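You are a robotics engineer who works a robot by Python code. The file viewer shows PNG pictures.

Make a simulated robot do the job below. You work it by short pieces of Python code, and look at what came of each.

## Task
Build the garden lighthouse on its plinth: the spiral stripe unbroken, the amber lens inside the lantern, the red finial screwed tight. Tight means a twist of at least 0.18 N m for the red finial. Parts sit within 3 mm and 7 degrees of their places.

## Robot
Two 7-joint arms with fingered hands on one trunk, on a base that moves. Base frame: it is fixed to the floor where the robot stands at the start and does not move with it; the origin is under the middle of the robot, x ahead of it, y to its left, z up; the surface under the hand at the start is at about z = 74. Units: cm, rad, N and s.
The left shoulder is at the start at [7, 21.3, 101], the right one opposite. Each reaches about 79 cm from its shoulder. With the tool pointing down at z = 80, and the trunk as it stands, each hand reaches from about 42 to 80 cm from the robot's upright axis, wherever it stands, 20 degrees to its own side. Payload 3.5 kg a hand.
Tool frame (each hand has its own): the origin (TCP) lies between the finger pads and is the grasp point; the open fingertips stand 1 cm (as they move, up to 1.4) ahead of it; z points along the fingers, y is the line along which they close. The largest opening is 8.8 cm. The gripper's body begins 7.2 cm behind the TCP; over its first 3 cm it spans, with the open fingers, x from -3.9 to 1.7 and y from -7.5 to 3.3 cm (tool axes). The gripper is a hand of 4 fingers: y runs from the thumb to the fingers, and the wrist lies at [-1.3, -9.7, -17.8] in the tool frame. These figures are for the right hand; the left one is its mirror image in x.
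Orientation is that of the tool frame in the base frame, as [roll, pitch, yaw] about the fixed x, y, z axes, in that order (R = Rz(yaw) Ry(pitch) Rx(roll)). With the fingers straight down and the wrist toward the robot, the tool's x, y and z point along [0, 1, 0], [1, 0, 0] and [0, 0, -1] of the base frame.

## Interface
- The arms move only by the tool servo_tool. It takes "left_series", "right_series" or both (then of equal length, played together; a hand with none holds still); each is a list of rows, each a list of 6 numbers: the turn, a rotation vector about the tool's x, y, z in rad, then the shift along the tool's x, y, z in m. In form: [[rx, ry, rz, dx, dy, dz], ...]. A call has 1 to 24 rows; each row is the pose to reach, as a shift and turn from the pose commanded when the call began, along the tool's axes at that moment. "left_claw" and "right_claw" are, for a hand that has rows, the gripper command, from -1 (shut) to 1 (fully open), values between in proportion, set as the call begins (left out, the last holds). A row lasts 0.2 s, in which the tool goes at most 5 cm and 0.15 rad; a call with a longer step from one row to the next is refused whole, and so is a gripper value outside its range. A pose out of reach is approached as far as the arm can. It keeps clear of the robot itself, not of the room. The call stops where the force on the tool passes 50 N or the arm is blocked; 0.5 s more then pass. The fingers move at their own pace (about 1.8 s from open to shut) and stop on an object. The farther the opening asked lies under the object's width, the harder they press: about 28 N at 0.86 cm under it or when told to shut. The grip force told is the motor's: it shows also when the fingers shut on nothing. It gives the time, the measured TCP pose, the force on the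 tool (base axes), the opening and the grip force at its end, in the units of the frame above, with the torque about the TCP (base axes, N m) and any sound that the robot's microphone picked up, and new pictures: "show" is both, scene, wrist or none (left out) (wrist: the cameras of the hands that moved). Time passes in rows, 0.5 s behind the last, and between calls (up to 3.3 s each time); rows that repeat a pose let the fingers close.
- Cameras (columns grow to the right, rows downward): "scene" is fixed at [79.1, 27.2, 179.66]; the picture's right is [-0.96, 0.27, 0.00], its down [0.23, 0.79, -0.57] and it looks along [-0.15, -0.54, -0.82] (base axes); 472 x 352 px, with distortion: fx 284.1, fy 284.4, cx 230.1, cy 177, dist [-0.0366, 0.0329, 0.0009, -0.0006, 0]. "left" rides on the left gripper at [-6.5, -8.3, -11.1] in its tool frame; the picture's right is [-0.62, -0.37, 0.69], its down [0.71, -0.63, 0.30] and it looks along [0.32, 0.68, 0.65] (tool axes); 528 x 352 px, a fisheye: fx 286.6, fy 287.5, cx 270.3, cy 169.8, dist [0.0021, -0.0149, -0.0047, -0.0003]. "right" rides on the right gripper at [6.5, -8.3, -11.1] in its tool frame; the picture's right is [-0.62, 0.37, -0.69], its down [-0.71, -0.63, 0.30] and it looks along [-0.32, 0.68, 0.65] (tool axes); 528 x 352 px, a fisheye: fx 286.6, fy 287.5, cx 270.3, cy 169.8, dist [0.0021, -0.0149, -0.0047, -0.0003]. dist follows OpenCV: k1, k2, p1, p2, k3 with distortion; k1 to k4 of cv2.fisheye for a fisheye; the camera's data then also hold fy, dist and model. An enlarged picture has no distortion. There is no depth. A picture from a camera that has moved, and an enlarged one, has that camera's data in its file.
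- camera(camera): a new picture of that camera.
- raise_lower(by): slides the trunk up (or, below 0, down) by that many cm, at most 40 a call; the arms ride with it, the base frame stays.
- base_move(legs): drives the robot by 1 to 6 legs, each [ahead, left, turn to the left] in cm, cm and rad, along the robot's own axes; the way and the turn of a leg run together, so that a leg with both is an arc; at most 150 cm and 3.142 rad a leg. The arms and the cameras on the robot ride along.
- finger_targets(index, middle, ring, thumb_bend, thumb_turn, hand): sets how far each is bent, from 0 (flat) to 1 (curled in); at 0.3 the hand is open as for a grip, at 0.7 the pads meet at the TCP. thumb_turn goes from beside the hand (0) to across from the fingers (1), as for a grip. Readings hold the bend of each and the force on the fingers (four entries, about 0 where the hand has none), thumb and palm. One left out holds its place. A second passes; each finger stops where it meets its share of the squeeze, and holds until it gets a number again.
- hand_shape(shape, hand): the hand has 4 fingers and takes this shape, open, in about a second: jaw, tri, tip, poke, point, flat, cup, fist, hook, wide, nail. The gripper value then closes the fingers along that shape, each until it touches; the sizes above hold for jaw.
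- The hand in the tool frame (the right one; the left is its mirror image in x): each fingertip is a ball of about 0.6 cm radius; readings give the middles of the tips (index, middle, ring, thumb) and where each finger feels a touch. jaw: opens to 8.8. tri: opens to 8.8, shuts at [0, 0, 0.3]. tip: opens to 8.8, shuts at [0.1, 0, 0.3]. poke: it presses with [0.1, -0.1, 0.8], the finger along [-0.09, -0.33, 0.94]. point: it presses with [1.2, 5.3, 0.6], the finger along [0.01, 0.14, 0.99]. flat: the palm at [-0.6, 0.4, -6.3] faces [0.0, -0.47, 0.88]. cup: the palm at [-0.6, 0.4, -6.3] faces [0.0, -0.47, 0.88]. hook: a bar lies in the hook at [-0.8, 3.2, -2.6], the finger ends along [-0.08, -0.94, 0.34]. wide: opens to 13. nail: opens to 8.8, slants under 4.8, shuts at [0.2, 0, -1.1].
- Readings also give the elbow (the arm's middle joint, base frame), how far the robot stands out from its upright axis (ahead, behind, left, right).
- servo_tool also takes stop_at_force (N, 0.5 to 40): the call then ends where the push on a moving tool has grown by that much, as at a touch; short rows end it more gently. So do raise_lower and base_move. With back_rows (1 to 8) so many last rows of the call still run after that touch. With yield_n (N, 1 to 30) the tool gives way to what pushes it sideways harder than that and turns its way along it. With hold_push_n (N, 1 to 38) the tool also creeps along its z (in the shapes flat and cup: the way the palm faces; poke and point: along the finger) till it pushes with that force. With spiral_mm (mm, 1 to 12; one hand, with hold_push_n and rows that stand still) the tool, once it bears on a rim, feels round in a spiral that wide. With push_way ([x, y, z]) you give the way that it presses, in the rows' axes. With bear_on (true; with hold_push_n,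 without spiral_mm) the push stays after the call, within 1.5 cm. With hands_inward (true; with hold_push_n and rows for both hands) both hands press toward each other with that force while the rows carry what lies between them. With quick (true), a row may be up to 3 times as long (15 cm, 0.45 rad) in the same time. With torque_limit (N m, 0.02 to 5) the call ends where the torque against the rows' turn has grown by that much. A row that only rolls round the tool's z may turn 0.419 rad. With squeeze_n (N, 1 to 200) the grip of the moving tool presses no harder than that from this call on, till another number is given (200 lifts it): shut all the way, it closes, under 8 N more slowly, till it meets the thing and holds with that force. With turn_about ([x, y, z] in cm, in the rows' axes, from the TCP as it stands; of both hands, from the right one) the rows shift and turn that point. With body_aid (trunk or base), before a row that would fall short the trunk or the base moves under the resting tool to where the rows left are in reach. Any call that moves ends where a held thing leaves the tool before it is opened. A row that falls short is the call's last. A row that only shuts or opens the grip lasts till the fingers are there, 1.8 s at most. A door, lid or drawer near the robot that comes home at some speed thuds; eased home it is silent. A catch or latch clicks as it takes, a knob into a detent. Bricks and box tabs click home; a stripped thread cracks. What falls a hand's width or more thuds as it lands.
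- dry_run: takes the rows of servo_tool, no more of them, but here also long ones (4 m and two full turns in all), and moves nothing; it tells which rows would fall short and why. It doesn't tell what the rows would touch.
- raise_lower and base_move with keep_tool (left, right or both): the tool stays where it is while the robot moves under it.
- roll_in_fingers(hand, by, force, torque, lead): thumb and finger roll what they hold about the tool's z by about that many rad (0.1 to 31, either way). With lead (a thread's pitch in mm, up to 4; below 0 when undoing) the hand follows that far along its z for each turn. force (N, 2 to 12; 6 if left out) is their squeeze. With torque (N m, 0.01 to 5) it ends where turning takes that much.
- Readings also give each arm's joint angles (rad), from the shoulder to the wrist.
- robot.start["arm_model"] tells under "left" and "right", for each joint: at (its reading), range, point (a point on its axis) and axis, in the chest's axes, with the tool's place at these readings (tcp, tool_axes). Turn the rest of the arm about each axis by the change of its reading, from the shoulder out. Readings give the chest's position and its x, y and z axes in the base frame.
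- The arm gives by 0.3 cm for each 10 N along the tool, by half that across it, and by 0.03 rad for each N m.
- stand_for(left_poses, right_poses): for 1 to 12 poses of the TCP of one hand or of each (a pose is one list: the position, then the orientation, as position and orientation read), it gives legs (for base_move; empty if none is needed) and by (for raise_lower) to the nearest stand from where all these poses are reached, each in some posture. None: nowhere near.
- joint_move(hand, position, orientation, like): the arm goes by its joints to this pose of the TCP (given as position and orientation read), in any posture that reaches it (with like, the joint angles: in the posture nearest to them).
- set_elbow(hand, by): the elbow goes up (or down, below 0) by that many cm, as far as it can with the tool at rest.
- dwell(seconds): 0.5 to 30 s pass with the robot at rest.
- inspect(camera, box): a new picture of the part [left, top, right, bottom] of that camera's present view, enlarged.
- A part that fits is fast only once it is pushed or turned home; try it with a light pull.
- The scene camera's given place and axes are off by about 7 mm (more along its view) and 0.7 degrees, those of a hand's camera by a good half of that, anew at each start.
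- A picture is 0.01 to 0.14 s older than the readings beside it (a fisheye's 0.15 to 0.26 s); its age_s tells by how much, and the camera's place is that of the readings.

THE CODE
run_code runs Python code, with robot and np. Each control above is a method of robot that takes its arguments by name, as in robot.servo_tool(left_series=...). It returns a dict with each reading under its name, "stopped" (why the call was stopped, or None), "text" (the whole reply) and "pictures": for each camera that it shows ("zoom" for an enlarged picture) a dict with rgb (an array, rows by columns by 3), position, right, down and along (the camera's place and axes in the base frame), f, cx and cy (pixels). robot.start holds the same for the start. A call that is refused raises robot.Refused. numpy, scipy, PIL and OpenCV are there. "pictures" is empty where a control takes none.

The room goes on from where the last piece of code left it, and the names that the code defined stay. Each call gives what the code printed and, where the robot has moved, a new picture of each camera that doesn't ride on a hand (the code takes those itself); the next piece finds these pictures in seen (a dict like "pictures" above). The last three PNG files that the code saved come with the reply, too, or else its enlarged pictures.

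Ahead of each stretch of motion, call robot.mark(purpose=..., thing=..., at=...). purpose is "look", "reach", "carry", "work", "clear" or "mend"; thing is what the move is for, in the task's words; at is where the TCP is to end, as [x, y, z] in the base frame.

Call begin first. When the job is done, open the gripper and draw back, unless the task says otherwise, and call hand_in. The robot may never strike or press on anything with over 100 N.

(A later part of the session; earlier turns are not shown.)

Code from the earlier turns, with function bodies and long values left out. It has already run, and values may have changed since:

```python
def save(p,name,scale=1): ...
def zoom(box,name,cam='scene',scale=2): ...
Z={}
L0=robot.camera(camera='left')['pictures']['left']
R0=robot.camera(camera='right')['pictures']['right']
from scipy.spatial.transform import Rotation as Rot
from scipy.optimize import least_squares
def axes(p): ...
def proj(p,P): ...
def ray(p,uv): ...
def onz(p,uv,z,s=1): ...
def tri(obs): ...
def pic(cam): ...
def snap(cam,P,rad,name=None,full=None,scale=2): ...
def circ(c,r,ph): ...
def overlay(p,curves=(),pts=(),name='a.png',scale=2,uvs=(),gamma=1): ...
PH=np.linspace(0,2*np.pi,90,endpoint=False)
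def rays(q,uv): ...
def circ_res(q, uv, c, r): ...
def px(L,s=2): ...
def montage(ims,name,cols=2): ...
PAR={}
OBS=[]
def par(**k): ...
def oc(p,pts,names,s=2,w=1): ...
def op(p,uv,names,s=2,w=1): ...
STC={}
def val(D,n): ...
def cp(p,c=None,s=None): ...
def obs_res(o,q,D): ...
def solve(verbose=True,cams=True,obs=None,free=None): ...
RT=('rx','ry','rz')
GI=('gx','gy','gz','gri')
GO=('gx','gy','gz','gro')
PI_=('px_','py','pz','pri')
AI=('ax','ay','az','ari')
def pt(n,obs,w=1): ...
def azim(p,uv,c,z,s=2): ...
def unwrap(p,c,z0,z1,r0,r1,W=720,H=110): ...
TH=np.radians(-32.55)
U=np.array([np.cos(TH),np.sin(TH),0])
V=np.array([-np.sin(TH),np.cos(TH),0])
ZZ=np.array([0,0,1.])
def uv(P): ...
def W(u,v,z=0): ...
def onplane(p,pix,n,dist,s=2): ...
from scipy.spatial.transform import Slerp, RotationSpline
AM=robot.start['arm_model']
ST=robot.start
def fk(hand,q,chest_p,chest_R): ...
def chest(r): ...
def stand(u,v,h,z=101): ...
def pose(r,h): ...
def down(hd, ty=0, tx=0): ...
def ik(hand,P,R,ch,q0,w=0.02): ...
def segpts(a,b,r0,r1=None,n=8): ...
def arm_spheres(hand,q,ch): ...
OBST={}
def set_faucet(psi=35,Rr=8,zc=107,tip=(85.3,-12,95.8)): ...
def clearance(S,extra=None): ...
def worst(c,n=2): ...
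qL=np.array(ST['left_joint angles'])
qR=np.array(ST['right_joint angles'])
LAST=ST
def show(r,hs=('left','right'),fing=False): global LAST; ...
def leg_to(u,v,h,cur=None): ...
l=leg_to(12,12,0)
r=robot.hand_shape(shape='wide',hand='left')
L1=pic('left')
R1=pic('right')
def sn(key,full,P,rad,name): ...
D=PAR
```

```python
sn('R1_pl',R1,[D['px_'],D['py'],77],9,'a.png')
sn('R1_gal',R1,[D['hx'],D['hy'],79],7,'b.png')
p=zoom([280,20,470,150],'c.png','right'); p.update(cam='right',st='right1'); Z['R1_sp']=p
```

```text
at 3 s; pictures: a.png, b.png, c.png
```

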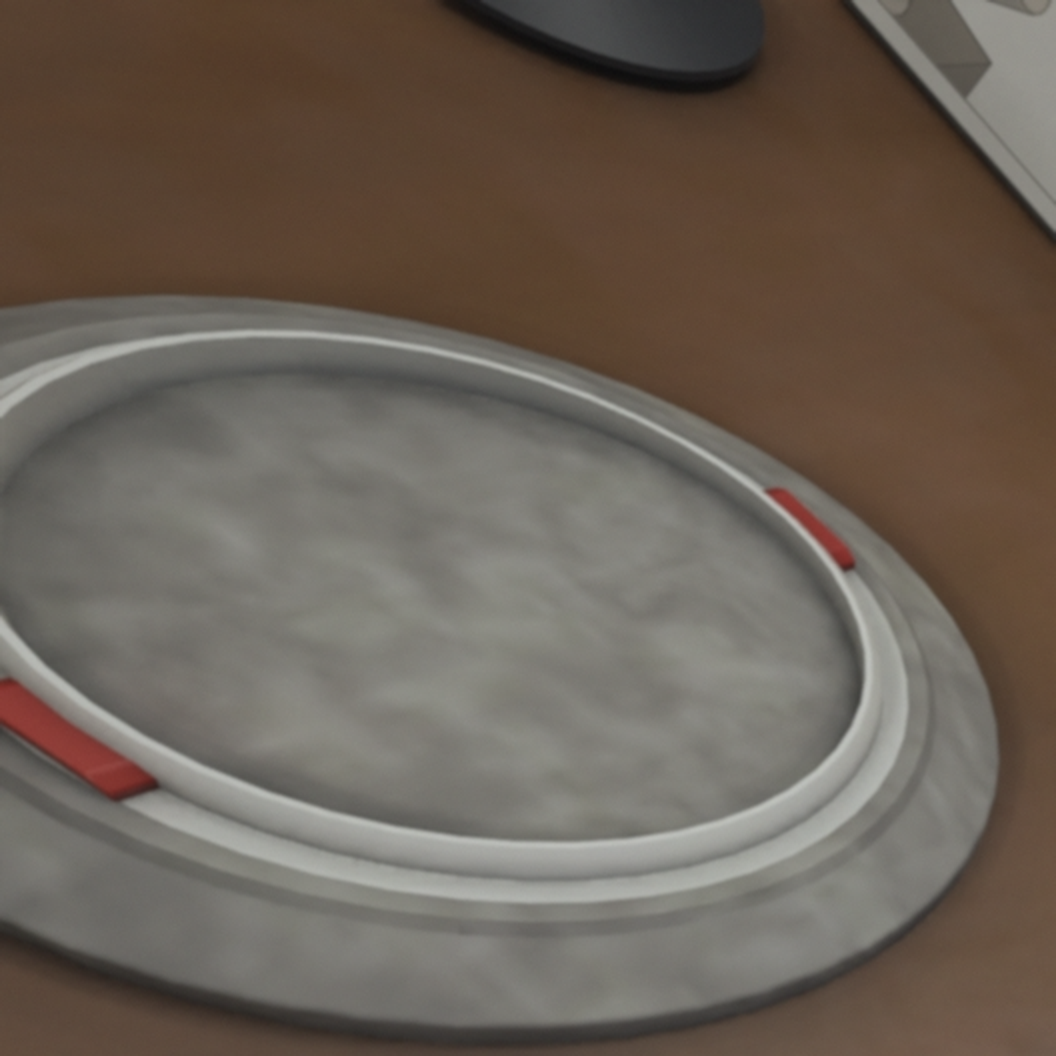

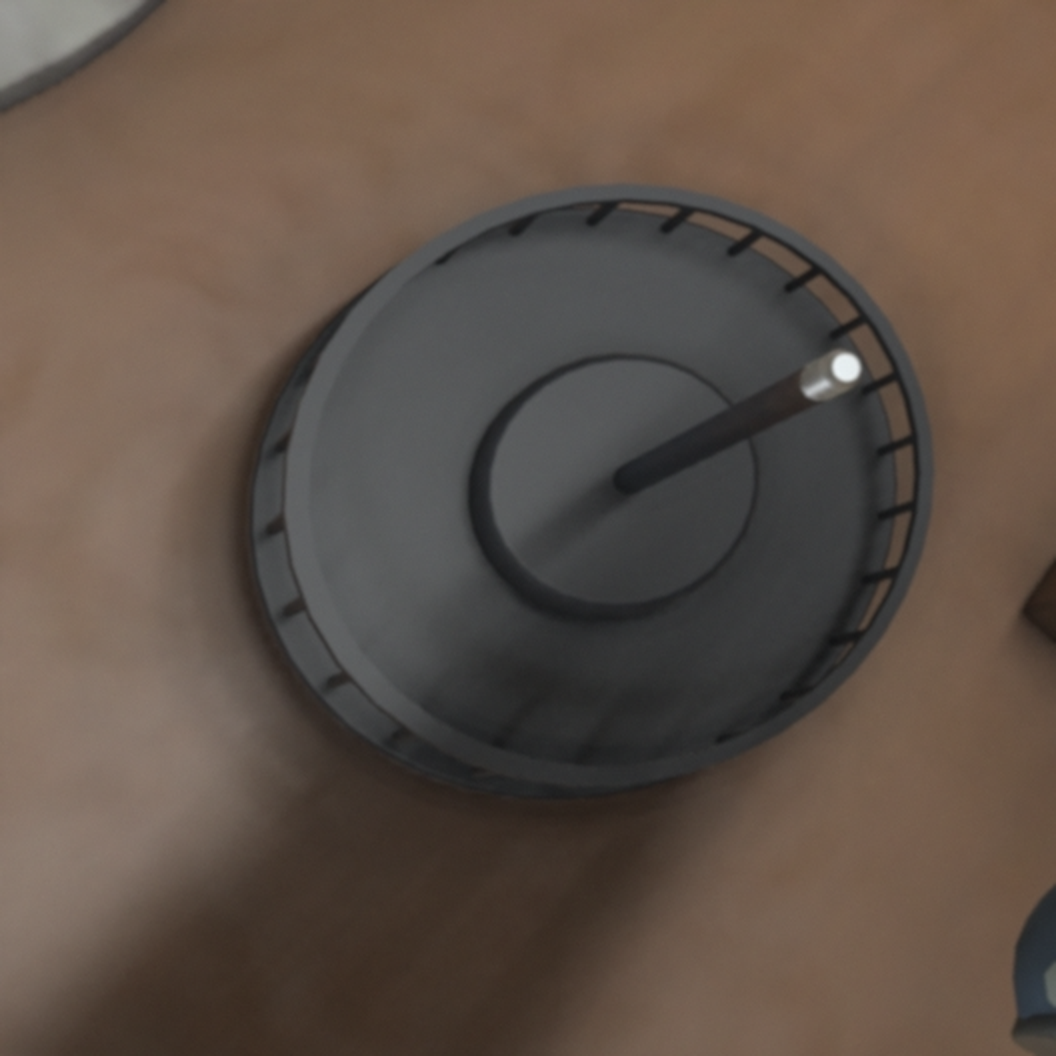

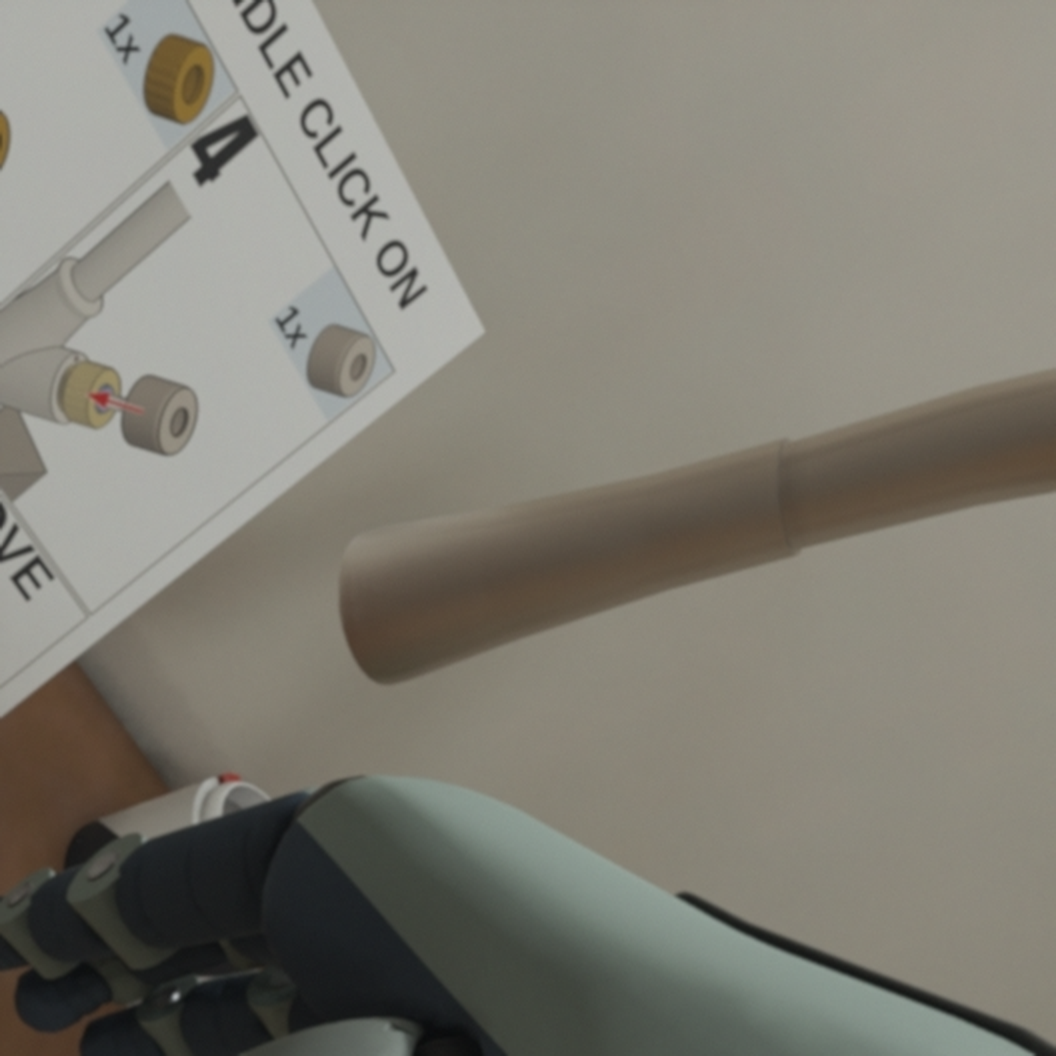

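```python
op(Z['L1_roof'],(383.5,414.5),RT)
oc(Z['L1_roof'],[(295,420),(393,321),(475,408),(378,509)],RT+('rr',))
oc(Z['L1_roof'],[(214,505),(280,308),(420,190),(550,166),(750,243),(844,470),(790,655),(680,758),(510,810),(300,728)],('rx','ry','rZ','rR'))
oc(Z['L1_t1'],[(260,178),(330,108),(400,97),(490,141),(545,238),(561,380),(545,505)],AI)
oc(Z['L1_t1'],[(370,74),(460,54),(570,101),(640,222),(660,370),(650,485)],('ax','ay','as_','aro'))
oc(Z['L1_t1'],[(900,145),(1000,280),(1041,450),(1034,560),(940,778),(880,843)],('ax','ay','T','aR'))
op(Z['L1_t1'],(795,614),('winx','winy','winz'))
oc(Z['L1_pl'],[(113,590),(150,514),(235,489),(330,513),(458,690),(420,762),(335,790),(230,760),(150,688)],GO)
oc(Z['L1_pl'],[(135,590),(225,506),(330,767),(200,715)],GI)
oc(Z['L1_pl'],[(478,90),(520,210),(620,290),(760,354),(900,384),(1010,393),(500,15)],PI_)
par(ps=77.6,pro=6.3)
oc(Z['L1_pl'],[(426,100),(460,215),(560,312),(700,385),(860,432),(1020,451)],('px_','py','ps','pro'))
oc(Z['R1_pl'],[(200,838),(380,888),(560,903),(740,878),(860,800),(907,700)],('px_','py','ps','pro'))
oc(Z['R_pl'],[(312,440),(350,305),(450,217),(560,192),(420,700),(540,795),(680,832),(800,800)],('px_','py','ps','pro'))
oc(Z['R1_pl'],[(100,357),(290,336),(500,371),(700,457),(820,555),(864,660),(800,778),(680,829),(550,841),(380,824),(200,766),(50,666)],PI_)
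oc(Z['R1_gal'],[(620,184),(800,238),(900,344),(934,470),(890,628),(760,748),(590,787),(430,748),(320,650),(285,510),(340,325),(470,222)],('hx','hy','hz','hro'))
oc(Z['R1_gal'],[(489,490),(620,356),(756,470),(610,604),(530,390),(540,580)],('hx','hy','hbz','hb'))
op(Z['R1_gal'],(846,367),('rodx','rody','rodz'))
op(Z['R1_gal'],(1022,611),('fb1x','fb1y','T'))
pt('bc1',[(Z['L1_roof'],(223,153),2),(Z['L_roof'],(410,88),2),(Z['R_top'],(891,740),2)])
pt('bc2',[(Z['R1_sp'],(486,330),2),(Z['t2'],(42,81),2)])
op(R1,(497,671),('fx','fy','fzt'),2,.3)
# drop my badly clicked points
def prune(th=4):
    for i,o in enumerate(OBS):
        if o[0]=='c':
            e=obs_res(o,cp(o[1]),PAR); k=np.abs(e)<th
            if not k.all() and k.sum()>0: OBS[i]=(o[0],o[1],o[2][k],o[3],o[4])
r=solve(verbose=False); prune(); r=solve()
for s in STC: print(s,STC[s][:3]*1000,STC[s][3:])
X,e=tri([(cp(Z['fau']),(300,308),2),(cp(Z['R1_sp']),(788,497),2)]); print('seam',uv(X),e)
X,e=tri([(cp(Z['fau']),(250,480),2),(cp(Z['R1_sp']),(368,610),2)]); print('tip',uv(X),e)
```

```text
T 74.27±0.30; lx 70.99±0.27; ly 7.34±0.18; lz 77.79±0.29; lr 1.45±0.01; lh 0.38±0.01; gx 63.81±0.23; gy -4.55±0.15; gz 79.66±0.28; gri 2.47±0.01; gro 2.85±0.01; rx 79.81±0.29; ry -11.60±0.16; rz 78.38±0.29; rr 1.19±0.01; rh 0.38±0.02; rR 4.28±0.02; rZ 75.08±0.30; px_ 57.43±0.20; py -18.33±0.12; pz 78.22±0.29; pri 5.47±0.03; pR 8.37±0.04; ax 94.31±0.36; ay 0.12±0.21; az 82.64±0.28; ari 4.70±0.02; aR 6.38±0.03; aro 5.57±0.03; as_ 81.67±0.28; winx 88.32±0.34; winy 0.32±0.20; winz 78.63±0.29; rodx 46.92±0.16; rody -34.84±0.13; rodz 86.02±0.27; fb1x 45.53±0.16; fb1y -44.47±0.16; fb1z 77.93±0.29; fb2x 57.09±0.20; fb2y -51.85±0.20; fb2z 77.93±0.29; bx 67.68±0.25; by -71.40±0.29; bz 82.63±0.28; bri 3.98±0.02; bR 5.61±0.04; bro 4.75±0.03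; bs 81.62±0.28; cx_ 54.38±0.25; cy_ -95.97±0.38; cz 82.69±0.28; cri 3.15±0.02; cR 4.81±0.03; cro 3.93±0.04; cs 81.71±0.28; hx 46.92±0.16; hy -34.84±0.13; hz 77.95±0.29; hro 5.35±0.03; hd 76.10±0.30; hb 2.31±0.02; hbz 76.81±0.29; hdR 5.43±0.03; fx 34.01±0.14; fy -51.03±0.17; fr0 1.10±0.03; fr1 1.40±0.02; fz1 76.61±0.30; fzt 77.89±0.30; ps 77.30±0.29; pro 6.34±0.03; bc1x 85.84±0.33; bc1y -15.35±0.18; bc1z 74.62±0.31; bc2x 75.86±0.28; bc2y -58.42±0.24; bc2z 100.65±0.23
scene [-3.578 11.01   3.37 ] [ 0.492  0.423 -0.232] sd [1.185 1.857 2.162 0.296 0.21  0.408]
left [-0.625 -3.507  0.243] [ 0.164 -0.11  -0.822] sd [2.003 1.6   1.85  0.172 0.136 0.243]
right [ 4.931 -1.497 -3.095] [ 0.003  0.167 -0.099] sd [2.031 1.51  1.79  0.149 0.114 0.19 ]
bad right0 ('ax', 'ay', 'az', 'ari') [ 0.  -0.9  0.4  2.6 -4.3 -2.7]
bad right0 ('bx', 'by', 'bs', 'bro') [ 1.  -3.5 -1.1]
bad scene0 ('hx', 'hy', 'hz', 'hro') [ 0.9  3.2 -1.2  3.3 -4.8  1.1]
bad right1 ('fx', 'fy', 'fzt') [-4.5  1.3 -0.1]
left0 [-0.568  0.691  0.401] [-0.013 -0.045  0.013]
right0 [-0.544  0.675  0.08 ] [-0.     0.027 -0.02 ]
left1 [ 0.508 -1.038 -0.378] [ 0.019  0.04  -0.02 ]
right1 [ 0.982 -0.828 -0.343] [ 0.    -0.021  0.018]
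seam [ 83.054 -14.018 106.304] [0.03, 0.03]
tip [ 85.766 -12.32   95.763] [0.25, 0.25]
at 3 s; pictures: none, as the robot has not moved
```

```python
set_faucet(35,8.3,107,(85.8,-12.3,95.8))
P,R=pose(LAST,'left')
S1=pic('scene'); S1['st']='scene0'
p1=snap('scene',P+R@[0,1,-4],9,None,S1)
tips=[P+R@np.array(t) for t in LAST['left_fingertips']]
overlay(p1,pts=tips,name='a.png')
p2=zoom([180,115,270,200],'b.png','left'); p2.update(cam='left',st='left1'); overlay(p2,pts=tips,name='b.png')
p3=zoom([215,235,360,352],'c.png','left'); p3.update(cam='left',st='left1'); overlay(p3,pts=tips,name='c.png');
```

```text
at 3 s; pictures: a.png, b.png, c.png
```

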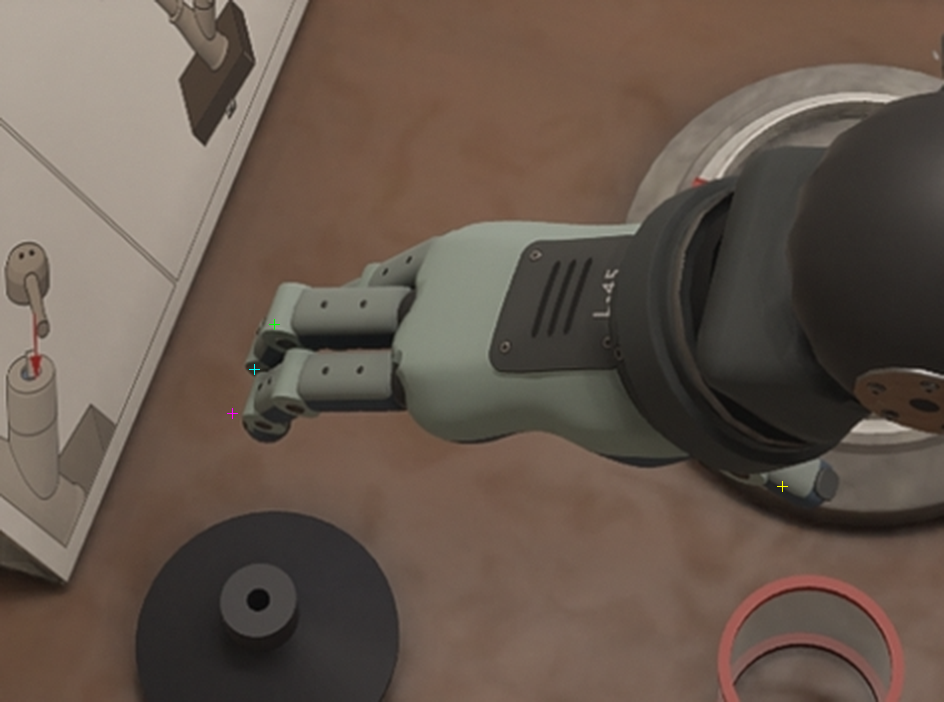

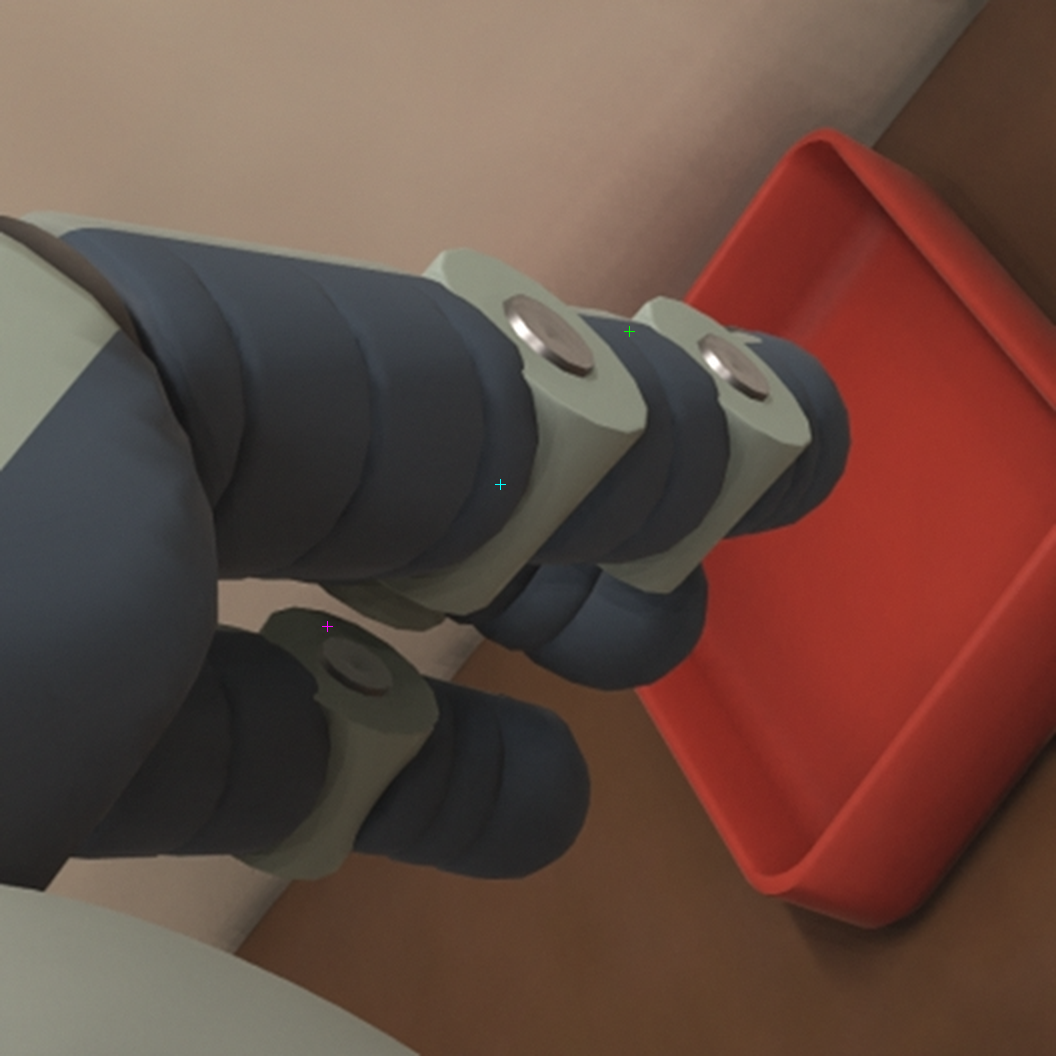

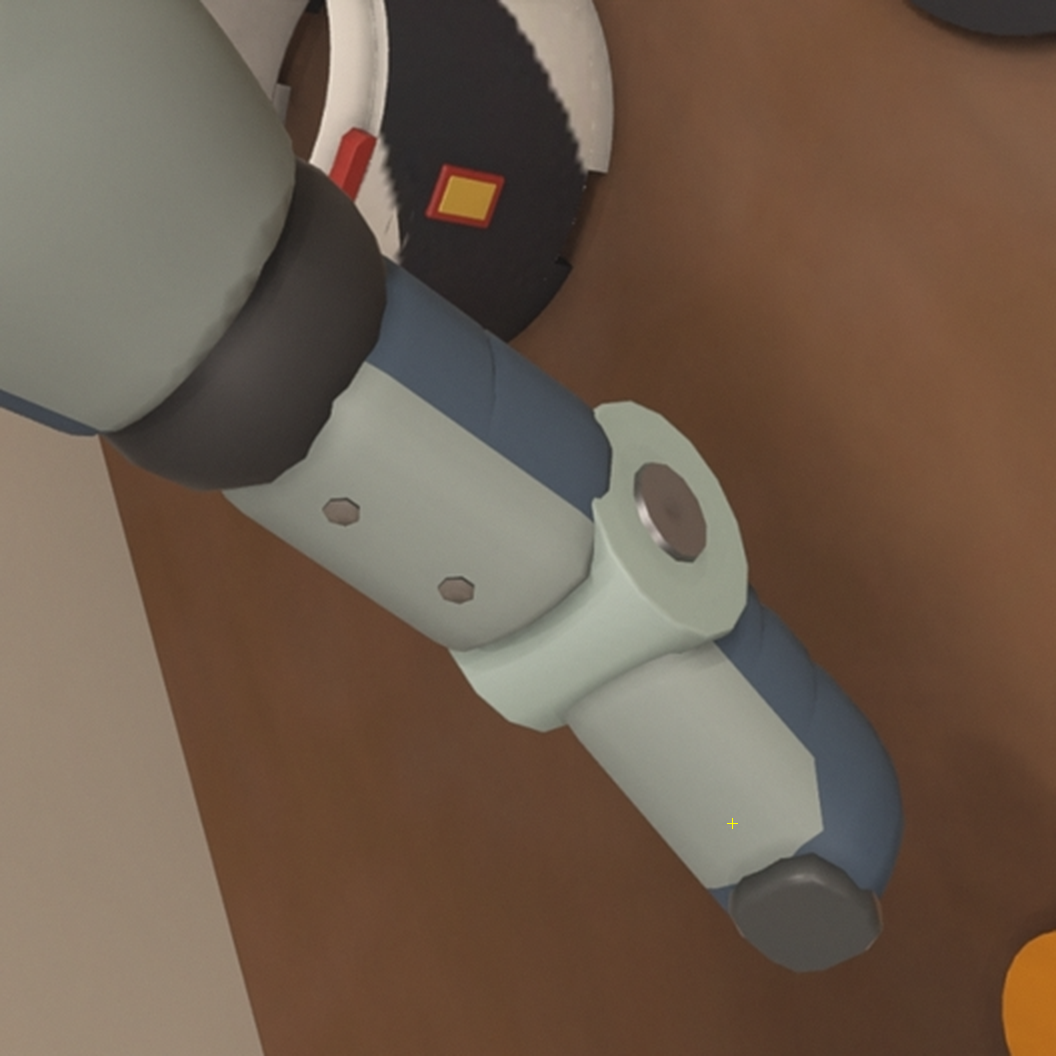

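```python
r=robot.camera(camera='left'); print(r['text'])
P0,R0_=pose(ST,'left'); tips0=[P0+R0_@np.array(t) for t in ST['left_fingertips']]
a=overlay(L0,pts=tips0,name=None,scale=3).crop((600,300,1150,1000))
P0,R0_=pose(ST,'right'); tips0r=[P0+R0_@np.array(t) for t in ST['right_fingertips']]
b=overlay(R0,pts=tips0r,name=None,scale=3).crop((500,300,1050,1000))
montage([a,b],'a.png')
overlay(Z['gal'],pts=tips0r,name='b.png')
print(np.array(L1['position']), P+R@[-6.5,-8.3,-11.1])
```

```text
taken
[ 61.49  -7.37 110.17] [ 61.615  -7.384 110.211]
at 3 s; pictures: a.png, b.png
```

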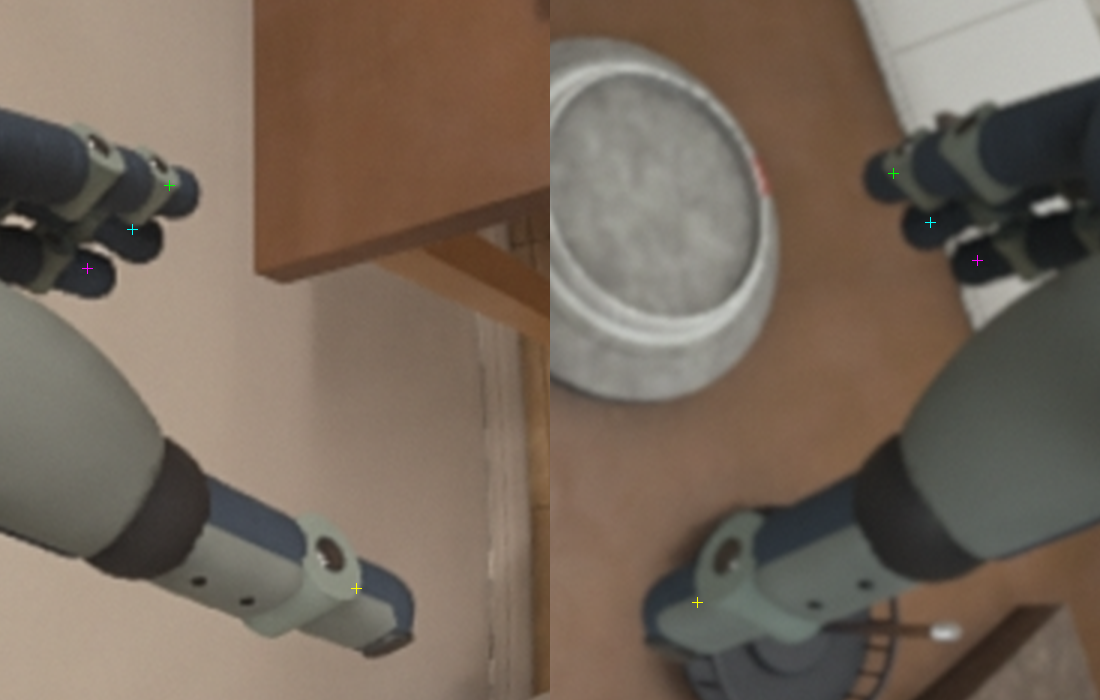

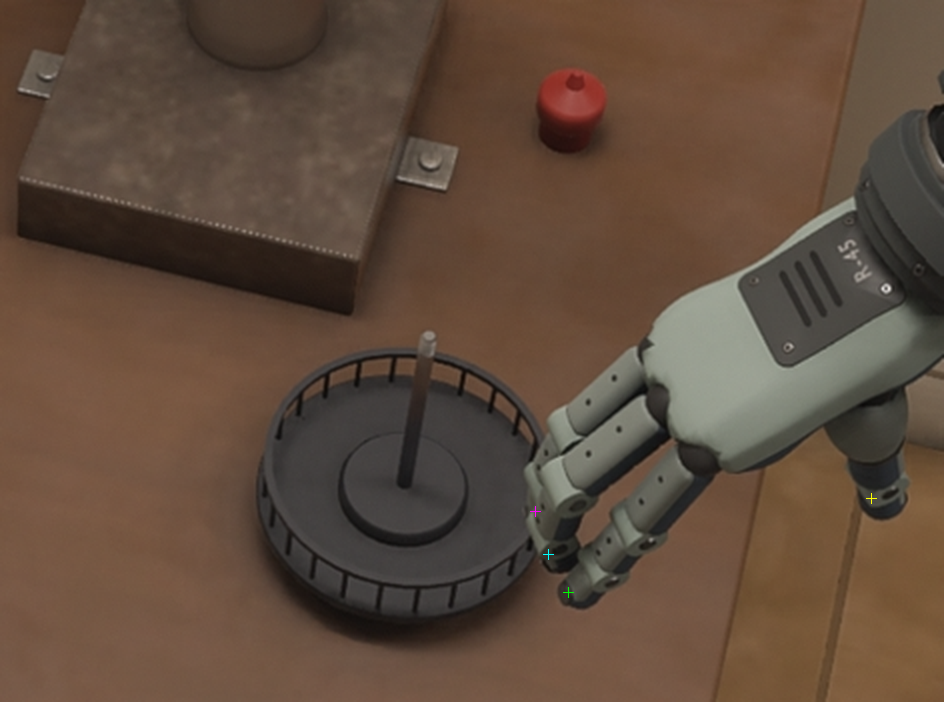

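```python
def plan(way,blend=5.0,vmax=4.2,wmax=0.13,ease=(True,True),nmin=2):
    # way: list of (P,R); returns poses at 0.2 s steps along a corner-rounded path
    Ps=[np.asarray(p,float) for p,_ in way]; Rs=Rot.from_matrix(np.array([r for _,r in way])); n=len(way)
    def at(i,t): return Ps[i]+(Ps[i+1]-Ps[i])*t, Rs[i]*Rot.from_rotvec((Rs[i].inv()*Rs[i+1]).as_rotvec()*t)
    L=[max(np.linalg.norm(Ps[i+1]-Ps[i]),1e-6) for i in range(n-1)]
    bl=blend if np.iterable(blend) else [blend]*(n-2)
    dense=[]; t0=0
    for i in range(n-1):
        t1=1 if i==n-2 else 1-min(bl[i]/L[i],0.5 if i>0 else 0.8)
        dense+=[at(i,t) for t in np.linspace(t0,t1,40)]
        if i<n-2:
            t0=min(bl[i]/L[i+1],0.5 if i+1<n-2 else 0.8); a=at(i,t1); b=at(i+1,t0); c=(Ps[i+1],Rs[i+1])
            va=(c[1].inv()*a[1]).as_rotvec(); vb=(c[1].inv()*b[1]).as_rotvec()
            dense+=[((1-t)**2*a[0]+2*t*(1-t)*c[0]+t*t*b[0], c[1]*Rot.from_rotvec((1-t)**2*va+t*t*vb)) for t in np.linspace(0,1,40)[1:-1]]
    DP=np.array([d[0] for d in dense]); DR=Rot.concatenate([d[1] for d in dense])
    c=np.maximum(np.linalg.norm(np.diff(DP,axis=0),axis=1)/vmax,(DR[:-1].inv()*DR[1:]).magnitude()/wmax)+1e-9; s=np.concatenate([[0],np.cumsum(c)])
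    N=nmin
    while True:
        k=np.arange(N); v=np.ones(N)
        if ease[0]: v=np.minimum(v,(k+1)/3)
        if ease[1]: v=np.minimum(v,(N-k)/3.5)
        if v.sum()>=s[-1]: break
        N+=1
    ss=np.minimum(np.cumsum(v)/v.sum()*s[-1],s[-1]); sl=Slerp(s,DR)
    return [(np.array([np.interp(x,s,DP[:,j]) for j in range(3)]),sl(x).as_matrix()) for x in ss]
def rows(p0,poses):
    P,R=p0; return [[*map(float,Rot.from_matrix(R.T@r).as_rotvec()),*map(float,R.T@(p-P)/100)] for p,r in poses]
def check(hand,poses,r=None,extra=None,verbose=False,held=None,ch=None,q=None):
    r=r or LAST; q=np.array(r[hand+'_joint angles']) if q is None else q; ch=ch or chest(r); best={}; em=0
    for p,R in poses:
        q,e=ik(hand,p,R,ch,q); em=max(em,e); S=arm_spheres(hand,q,ch)
        if held: S['held']=[(p+R@np.array(a),b) for a,b in held]
        c=clearance(S,extra)
        if verbose: print(uv(p),q,round(e,2),worst(c,3))
        for k,v in c.items():
            if k not in best or v[0]<best[k][0]: best[k]=v
    print('ik err %.2f'%em,'q end',q,worst(best,5)); return q
def run(hand,poses,p0=None,**kw):
    p0=p0 or pose(LAST,hand); global LAST_
    out=None
    while poses:
        part,poses=poses[:24],poses[24:]
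        out=robot.servo_tool(**{hand+'_series':rows(p0,part)},**kw); p0=part[-1]
        if out['stopped']: break
    show(out,(hand,),True); return out
def go(hand,way,blend=5.0,vmax=4.2,wmax=0.13,hold=0,**kw):
    ps=plan([pose(LAST,hand)]+list(way),blend,vmax,wmax); ps+=[ps[-1]]*hold
    return run(hand,ps,**kw)
def mark(purpose,thing,P): robot.mark(purpose=purpose,thing=thing,at=[round(float(x),1) for x in P])
A=np.array([PAR['ax'],PAR['ay'],0]); Rg=down(-10)
Ph=A-Rg@[0.45,-0.1,0]+ZZ*85.3
way=[(Ph+ZZ*7,Rg),(Ph,Rg)]
ps=plan([pose(LAST,'left')]+way,7); check('left',ps); print(len(ps))
print(robot.dry_run(left_series=rows(pose(LAST,'left'),ps))['text'])
mark('reach','bottom tower section',Ph-ZZ*5.5)
r=run('left',ps,left_claw=1)
L2=pic('left'); L2['st']='left2'; save(L2,'a.png',2)
S2=pic('scene'); S2['st']='scene0'
P,R=pose(LAST,'left'); tips=[P+R@np.array(t) for t in LAST['left_fingertips']]
p=sn('S2_t1',S2,A+ZZ*83,10,None); overlay(p,[circ(A+ZZ*PAR['as_'],PAR['aro'],PH)],tips,'b.png')
overlay(L2,[circ(A+ZZ*PAR['as_'],PAR['aro'],PH),circ(A+ZZ*PAR['T'],PAR['aR'],PH)],tips,'a.png');
```

```text
ik err 0.00 q end [ 2.122  0.421 -0.065  0.952 -0.237 -0.571 -0.436] [(9.5, 'table', 'fing'), (12.8, 'board', 'fing'), (18.6, 'back', 'fing'), (45.3, 'faucet', 'fing'), (94.4, 'rwall', 'cam')]
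10
every row is in reach
left fingertips at the last pose, as now bent (base frame): [[98.7, -5.1, 86.1], [99.6, -4.1, 86.2], [100.6, -3.1, 86.5], [88.7, 4.7, 86.5]]
t 6.4 stopped: None base [12.315 12.025] 0.5 chest z 101.04 {}
  left uv [79.183 50.471 84.97 ] hd -10.0 z [ 0.001  0.002 -1.   ] F [0.0, -0.9, 1.3] M [0.02, 0.0, -0.02] w 12.96 grip 0.2 q [2.147, 0.422, -0.084, 0.995, -0.246, -0.546, -0.44] elb [ 42.985  45.363 113.14 ]
   tips [[-0.56, 6.98, -1.27], [0.9, 7.08, -1.13], [2.32, 7.15, -1.42], [-0.07, -7.13, -1.28]] bend [0.13, 0.15, 0.12, 0.0, 1.0] ff [0.0, 0.1, 0.1, 0.0, 0.1, 0.0] {}
at 6 s; pictures: scene, b.png, a.png
```

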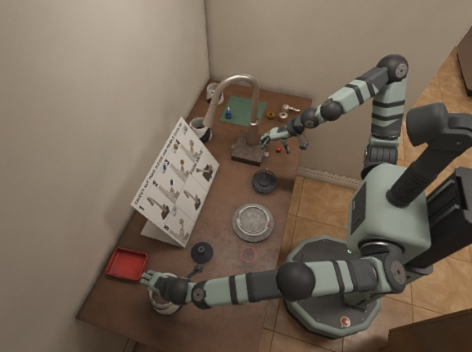

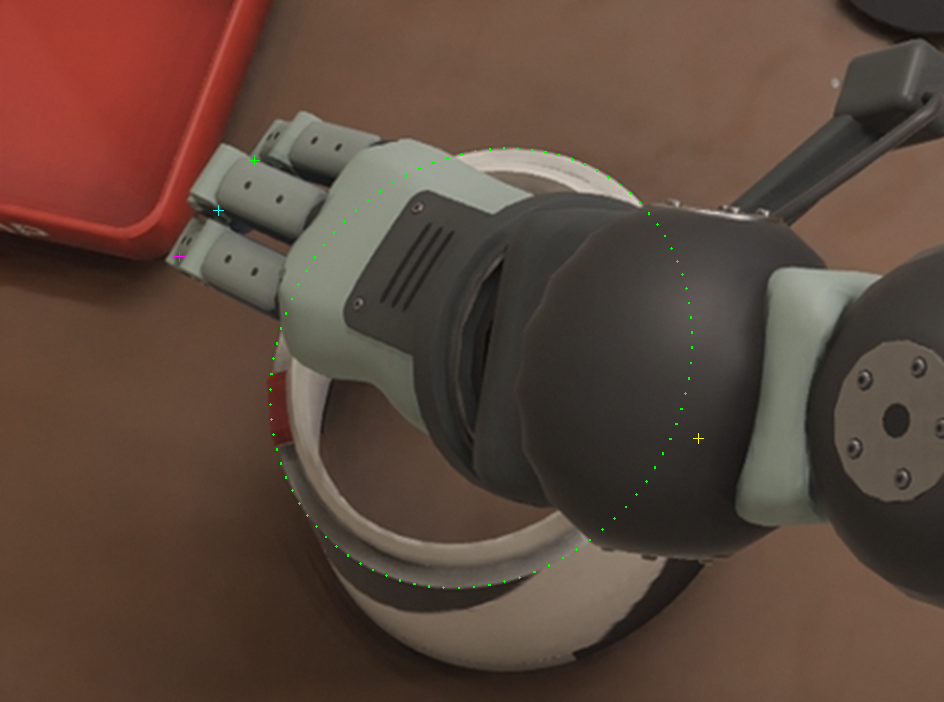

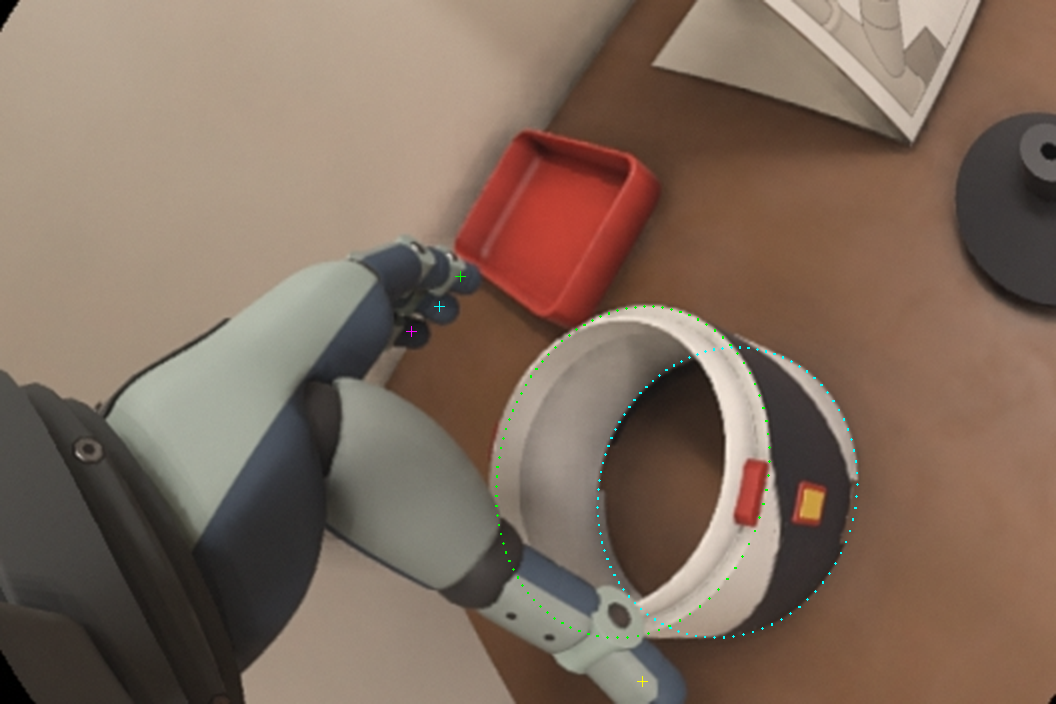

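```python
L2=pic('left'); L2['st']='left2'
p=sn('L2_t1',L2,A+ZZ*79.5,6.5,'a.png')
p2=zoom([160,105,260,190],'b.png','left'); p2.update(cam='left',st='left2'); overlay(p2,pts=tips,name='b.png')
p3=zoom([225,250,360,352],'c.png','left'); p3.update(cam='left',st='left2'); overlay(p3,pts=tips,name='c.png');
```

```text
at 6 s; pictures: a.png, b.png, c.png
```

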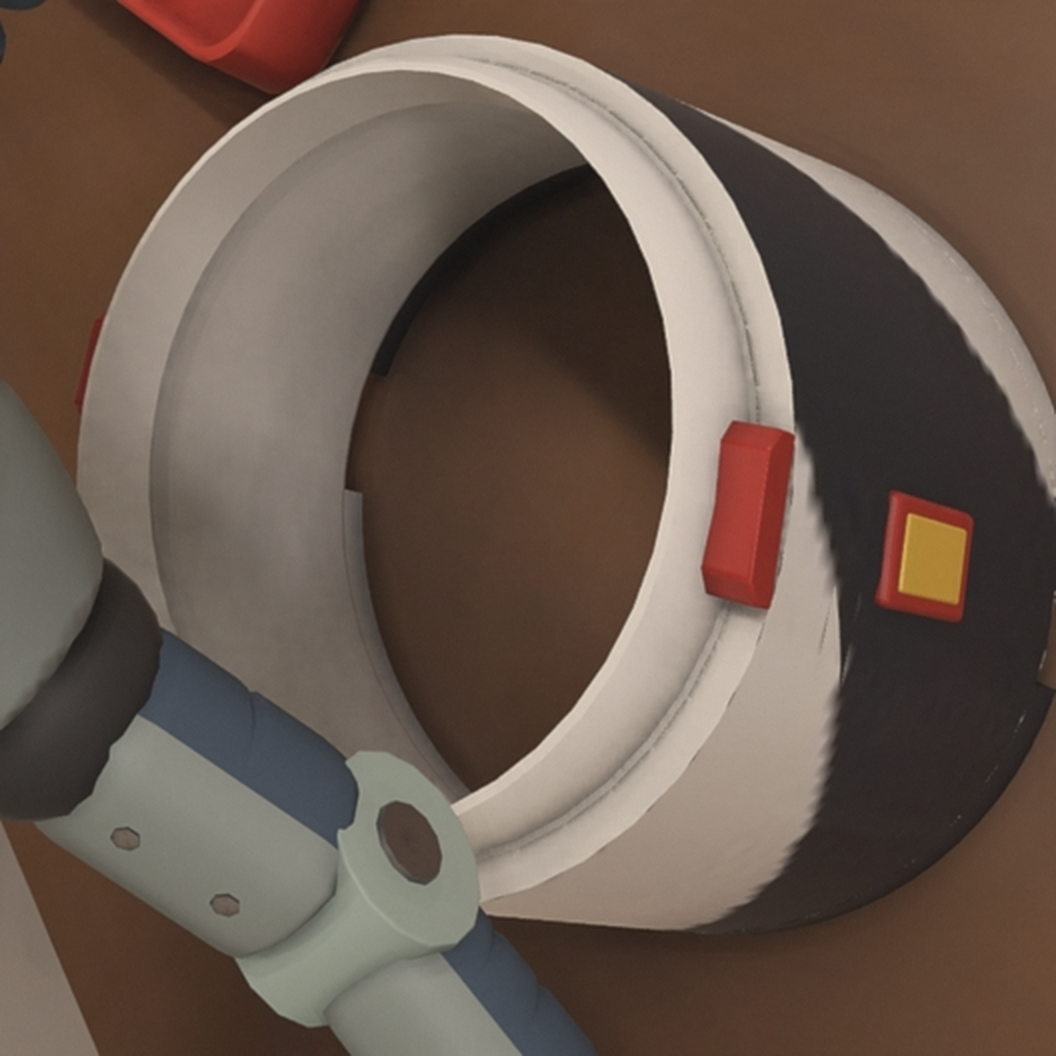

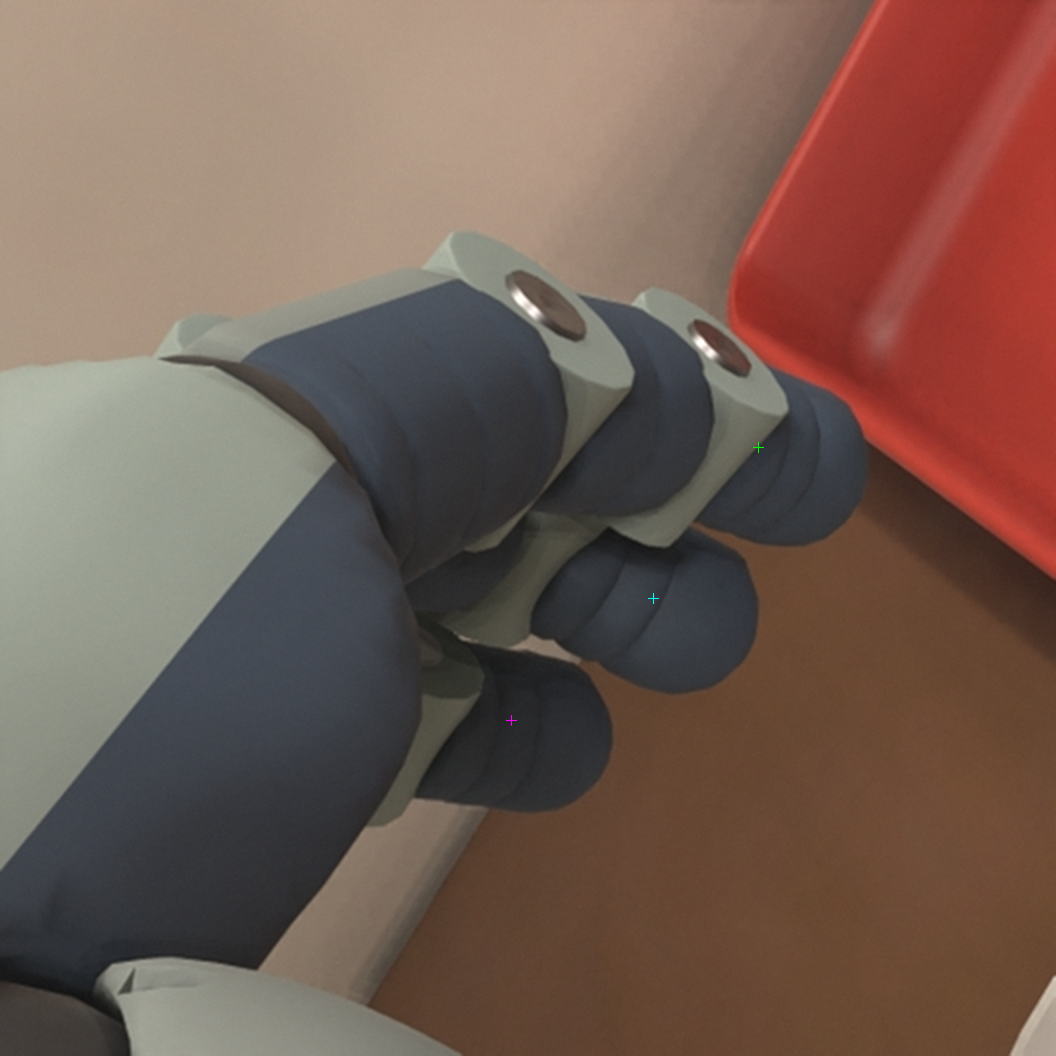

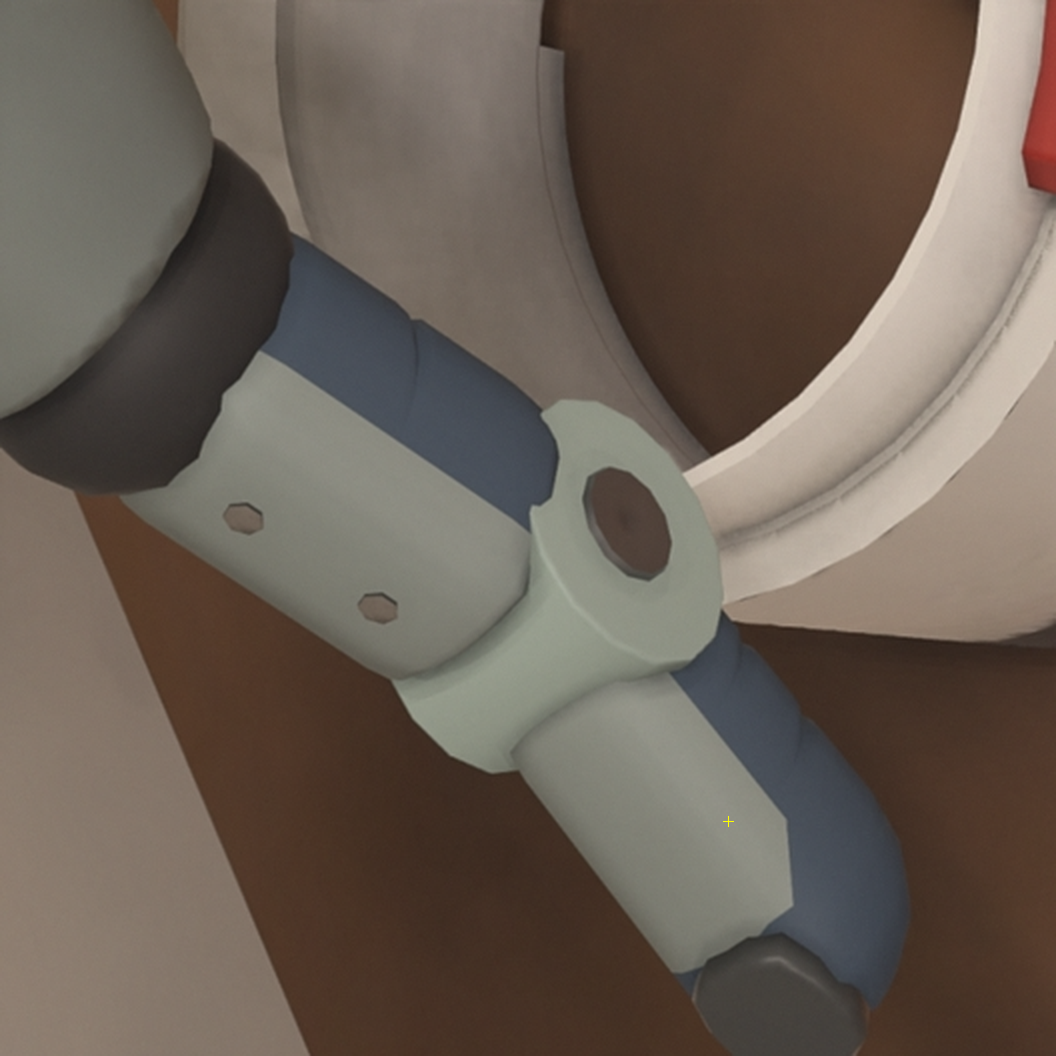

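```python
oc(Z['L2_t1'],[(400,70),(500,91),(590,164),(650,270),(671,400),(655,560),(590,693),(500,775),(300,100),(180,192),(105,330),(80,470)],AI)
oc(Z['L2_t1'],[(470,35),(570,55),(680,127),(760,250),(793,400),(755,655),(680,775),(590,850),(500,893)],('ax','ay','as_','aro'))
oc(Z['L2_t1'],[(760,930),(880,897),(970,825),(1035,725),(1000,318),(910,212)],('ax','ay','T','aR'))
op(Z['L2_t1'],(933,558),('winx','winy','winz'))
# fingertip balls seen by the left camera
for uvp,t in zip([(785,462),(675,610),(533,733)],LAST['left_fingertips']): op(p2,uvp,tuple(map(float,P+R@np.array(t))),2,.35)
r=solve(verbose=False); prune(); r=solve()
def tool_pt(p,pix,x,hand='left'):
    P,R=pose(LAST,hand); X=onplane(p,pix,R[:,0],P@R[:,0]+x); return R.T@(X-P)
print('thumb IP',tool_pt(p3,(628,522),-.8),'tip',tool_pt(p3,(785,900),0),'MCP',tool_pt(p3,(110,310),0))
print('index PIP',tool_pt(p2,(545,303),-1.55),'DIP',tool_pt(p2,(720,347),-1.3))
A=np.array([PAR['ax'],PAR['ay'],0]); print(uv(A))
print('keys',[azim(Z['L2_t1'],u,A,PAR['az']-.35) for u in [(720,440),(705,567),(770,445),(752,585)]],'notch',[azim(Z['L2_t1'],u,A,PAR['T']) for u in [(388,376),(362,492)]],[azim(Z['L1_t1'],u,A,PAR['T']) for u in [(1032,571),(972,731)]])
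Pc=np.array([PAR['px_'],PAR['py'],0]); print(uv(Pc))
print('pl keys',[azim(Z['R_pl'],u,Pc,PAR['ps']) for u in [(316,495),(353,613)]],[azim(Z['R1_pl'],u,Pc,PAR['ps']) for u in [(116,799)]],[azim(Z['plinth'],u,Pc,PAR['ps']) for u in [(684,427),(250,307)]])
```

```text
T 74.35±0.15; lx 71.07±0.14; ly 7.32±0.06; lz 77.87±0.14; lr 1.45±0.01; lh 0.38±0.01; gx 63.87±0.12; gy -4.58±0.05; gz 79.76±0.14; gri 2.48±0.01; gro 2.86±0.01; rx 79.87±0.13; ry -11.65±0.06; rz 78.47±0.14; rr 1.19±0.01; rh 0.38±0.02; rR 4.28±0.01; rZ 75.17±0.15; px_ 57.46±0.10; py -18.36±0.06; pz 78.31±0.14; pri 5.47±0.01; pR 8.38±0.02; ax 94.38±0.16; ay 0.07±0.07; az 82.75±0.13; ari 4.71±0.01; aR 6.37±0.02; aro 5.58±0.01; as_ 81.77±0.14; winx 88.39±0.16; winy 0.27±0.07; winz 78.73±0.15; rodx 46.92±0.08; rody -34.87±0.08; rodz 86.12±0.14; fb1x 45.52±0.08; fb1y -44.52±0.09; fb1z 78.02±0.15; fb2x 57.09±0.09; fb2y -51.92±0.11; fb2z 78.02±0.15; bx 67.66±0.10; by -71.50±0.15; bz 82.74±0.14; bri 3.98±0.02; bR 5.60±0.03; bro 4.75±0.02; bs 81.72±0.14; cx_ 54.32±0.12; cy_ -96.09±0.21; cz 82.79±0.14; cri 3.15±0.02; cR 4.81±0.03; cro 3.94±0.03; cs 81.81±0.14; hx 46.91±0.08; hy -34.88±0.08; hz 78.06±0.15; hro 5.34±0.02; hd 76.22±0.15; hb 2.31±0.01; hbz 76.91±0.15; hdR 5.44±0.02; fx 33.98±0.09; fy -51.08±0.11; fr0 1.10±0.03; fr1 1.40±0.02; fz1 76.69±0.15; fzt 77.98±0.16; ps 77.39±0.15; pro 6.34±0.02; bc1x 85.90±0.15; bc1y -15.41±0.08; bc1z 74.71±0.16; bc2x 75.86±0.11; bc2y -58.52±0.14; bc2z 100.76±0.13
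scene [-3.958 10.576  2.289] [ 0.413  0.376 -0.389] sd [1.16  1.564 1.429 0.214 0.148 0.15 ]
left [-1.378 -4.736 -0.108] [ 0.012 -0.169 -0.872] sd [1.466 1.453 1.387 0.076 0.063 0.156]
right [ 5.636 -1.858 -3.796] [ 0.093  0.13  -0.158] sd [1.626 1.328 1.358 0.087 0.072 0.117]
bad right0 ('gx', 'gy', 'gz', 'gri') [-0.7 -0.7  1.2  3.7]
bad right0 ('bx', 'by', 'bs', 'bro') [ 0.8 -3.6 -1. ]
bad scene0 ('hx', 'hy', 'hz', 'hro') [ 0.3  3.  -1.   3.7  0.5]
bad right1 ('fx', 'fy', 'fzt') [-4.5  1.3 -0.1]
thumb IP [-0.8   -5.796 -2.223] tip [-0.    -7.475 -1.215] MCP [-0.    -4.086 -4.719]
index PIP [-1.55   5.154 -4.398] DIP [-1.3    6.478 -2.5  ]
[79.521 50.842  0.   ]
keys [(-174.5, 5.06), (170.8, 5.11), (-174.7, 5.59), (170.9, 5.62)] notch [(-13.5, 5.88), (9.2, 5.93)] [(-170.5, 6.42), (166.9, 6.36)]
[58.318 15.439  0.   ]
pl keys [(138.0, 6.38), (156.7, 6.37)] [(156.7, 6.32)] [(138.3, 6.46), (-23.5, 6.35)]
at 6 s; pictures: none, as the robot has not moved
```

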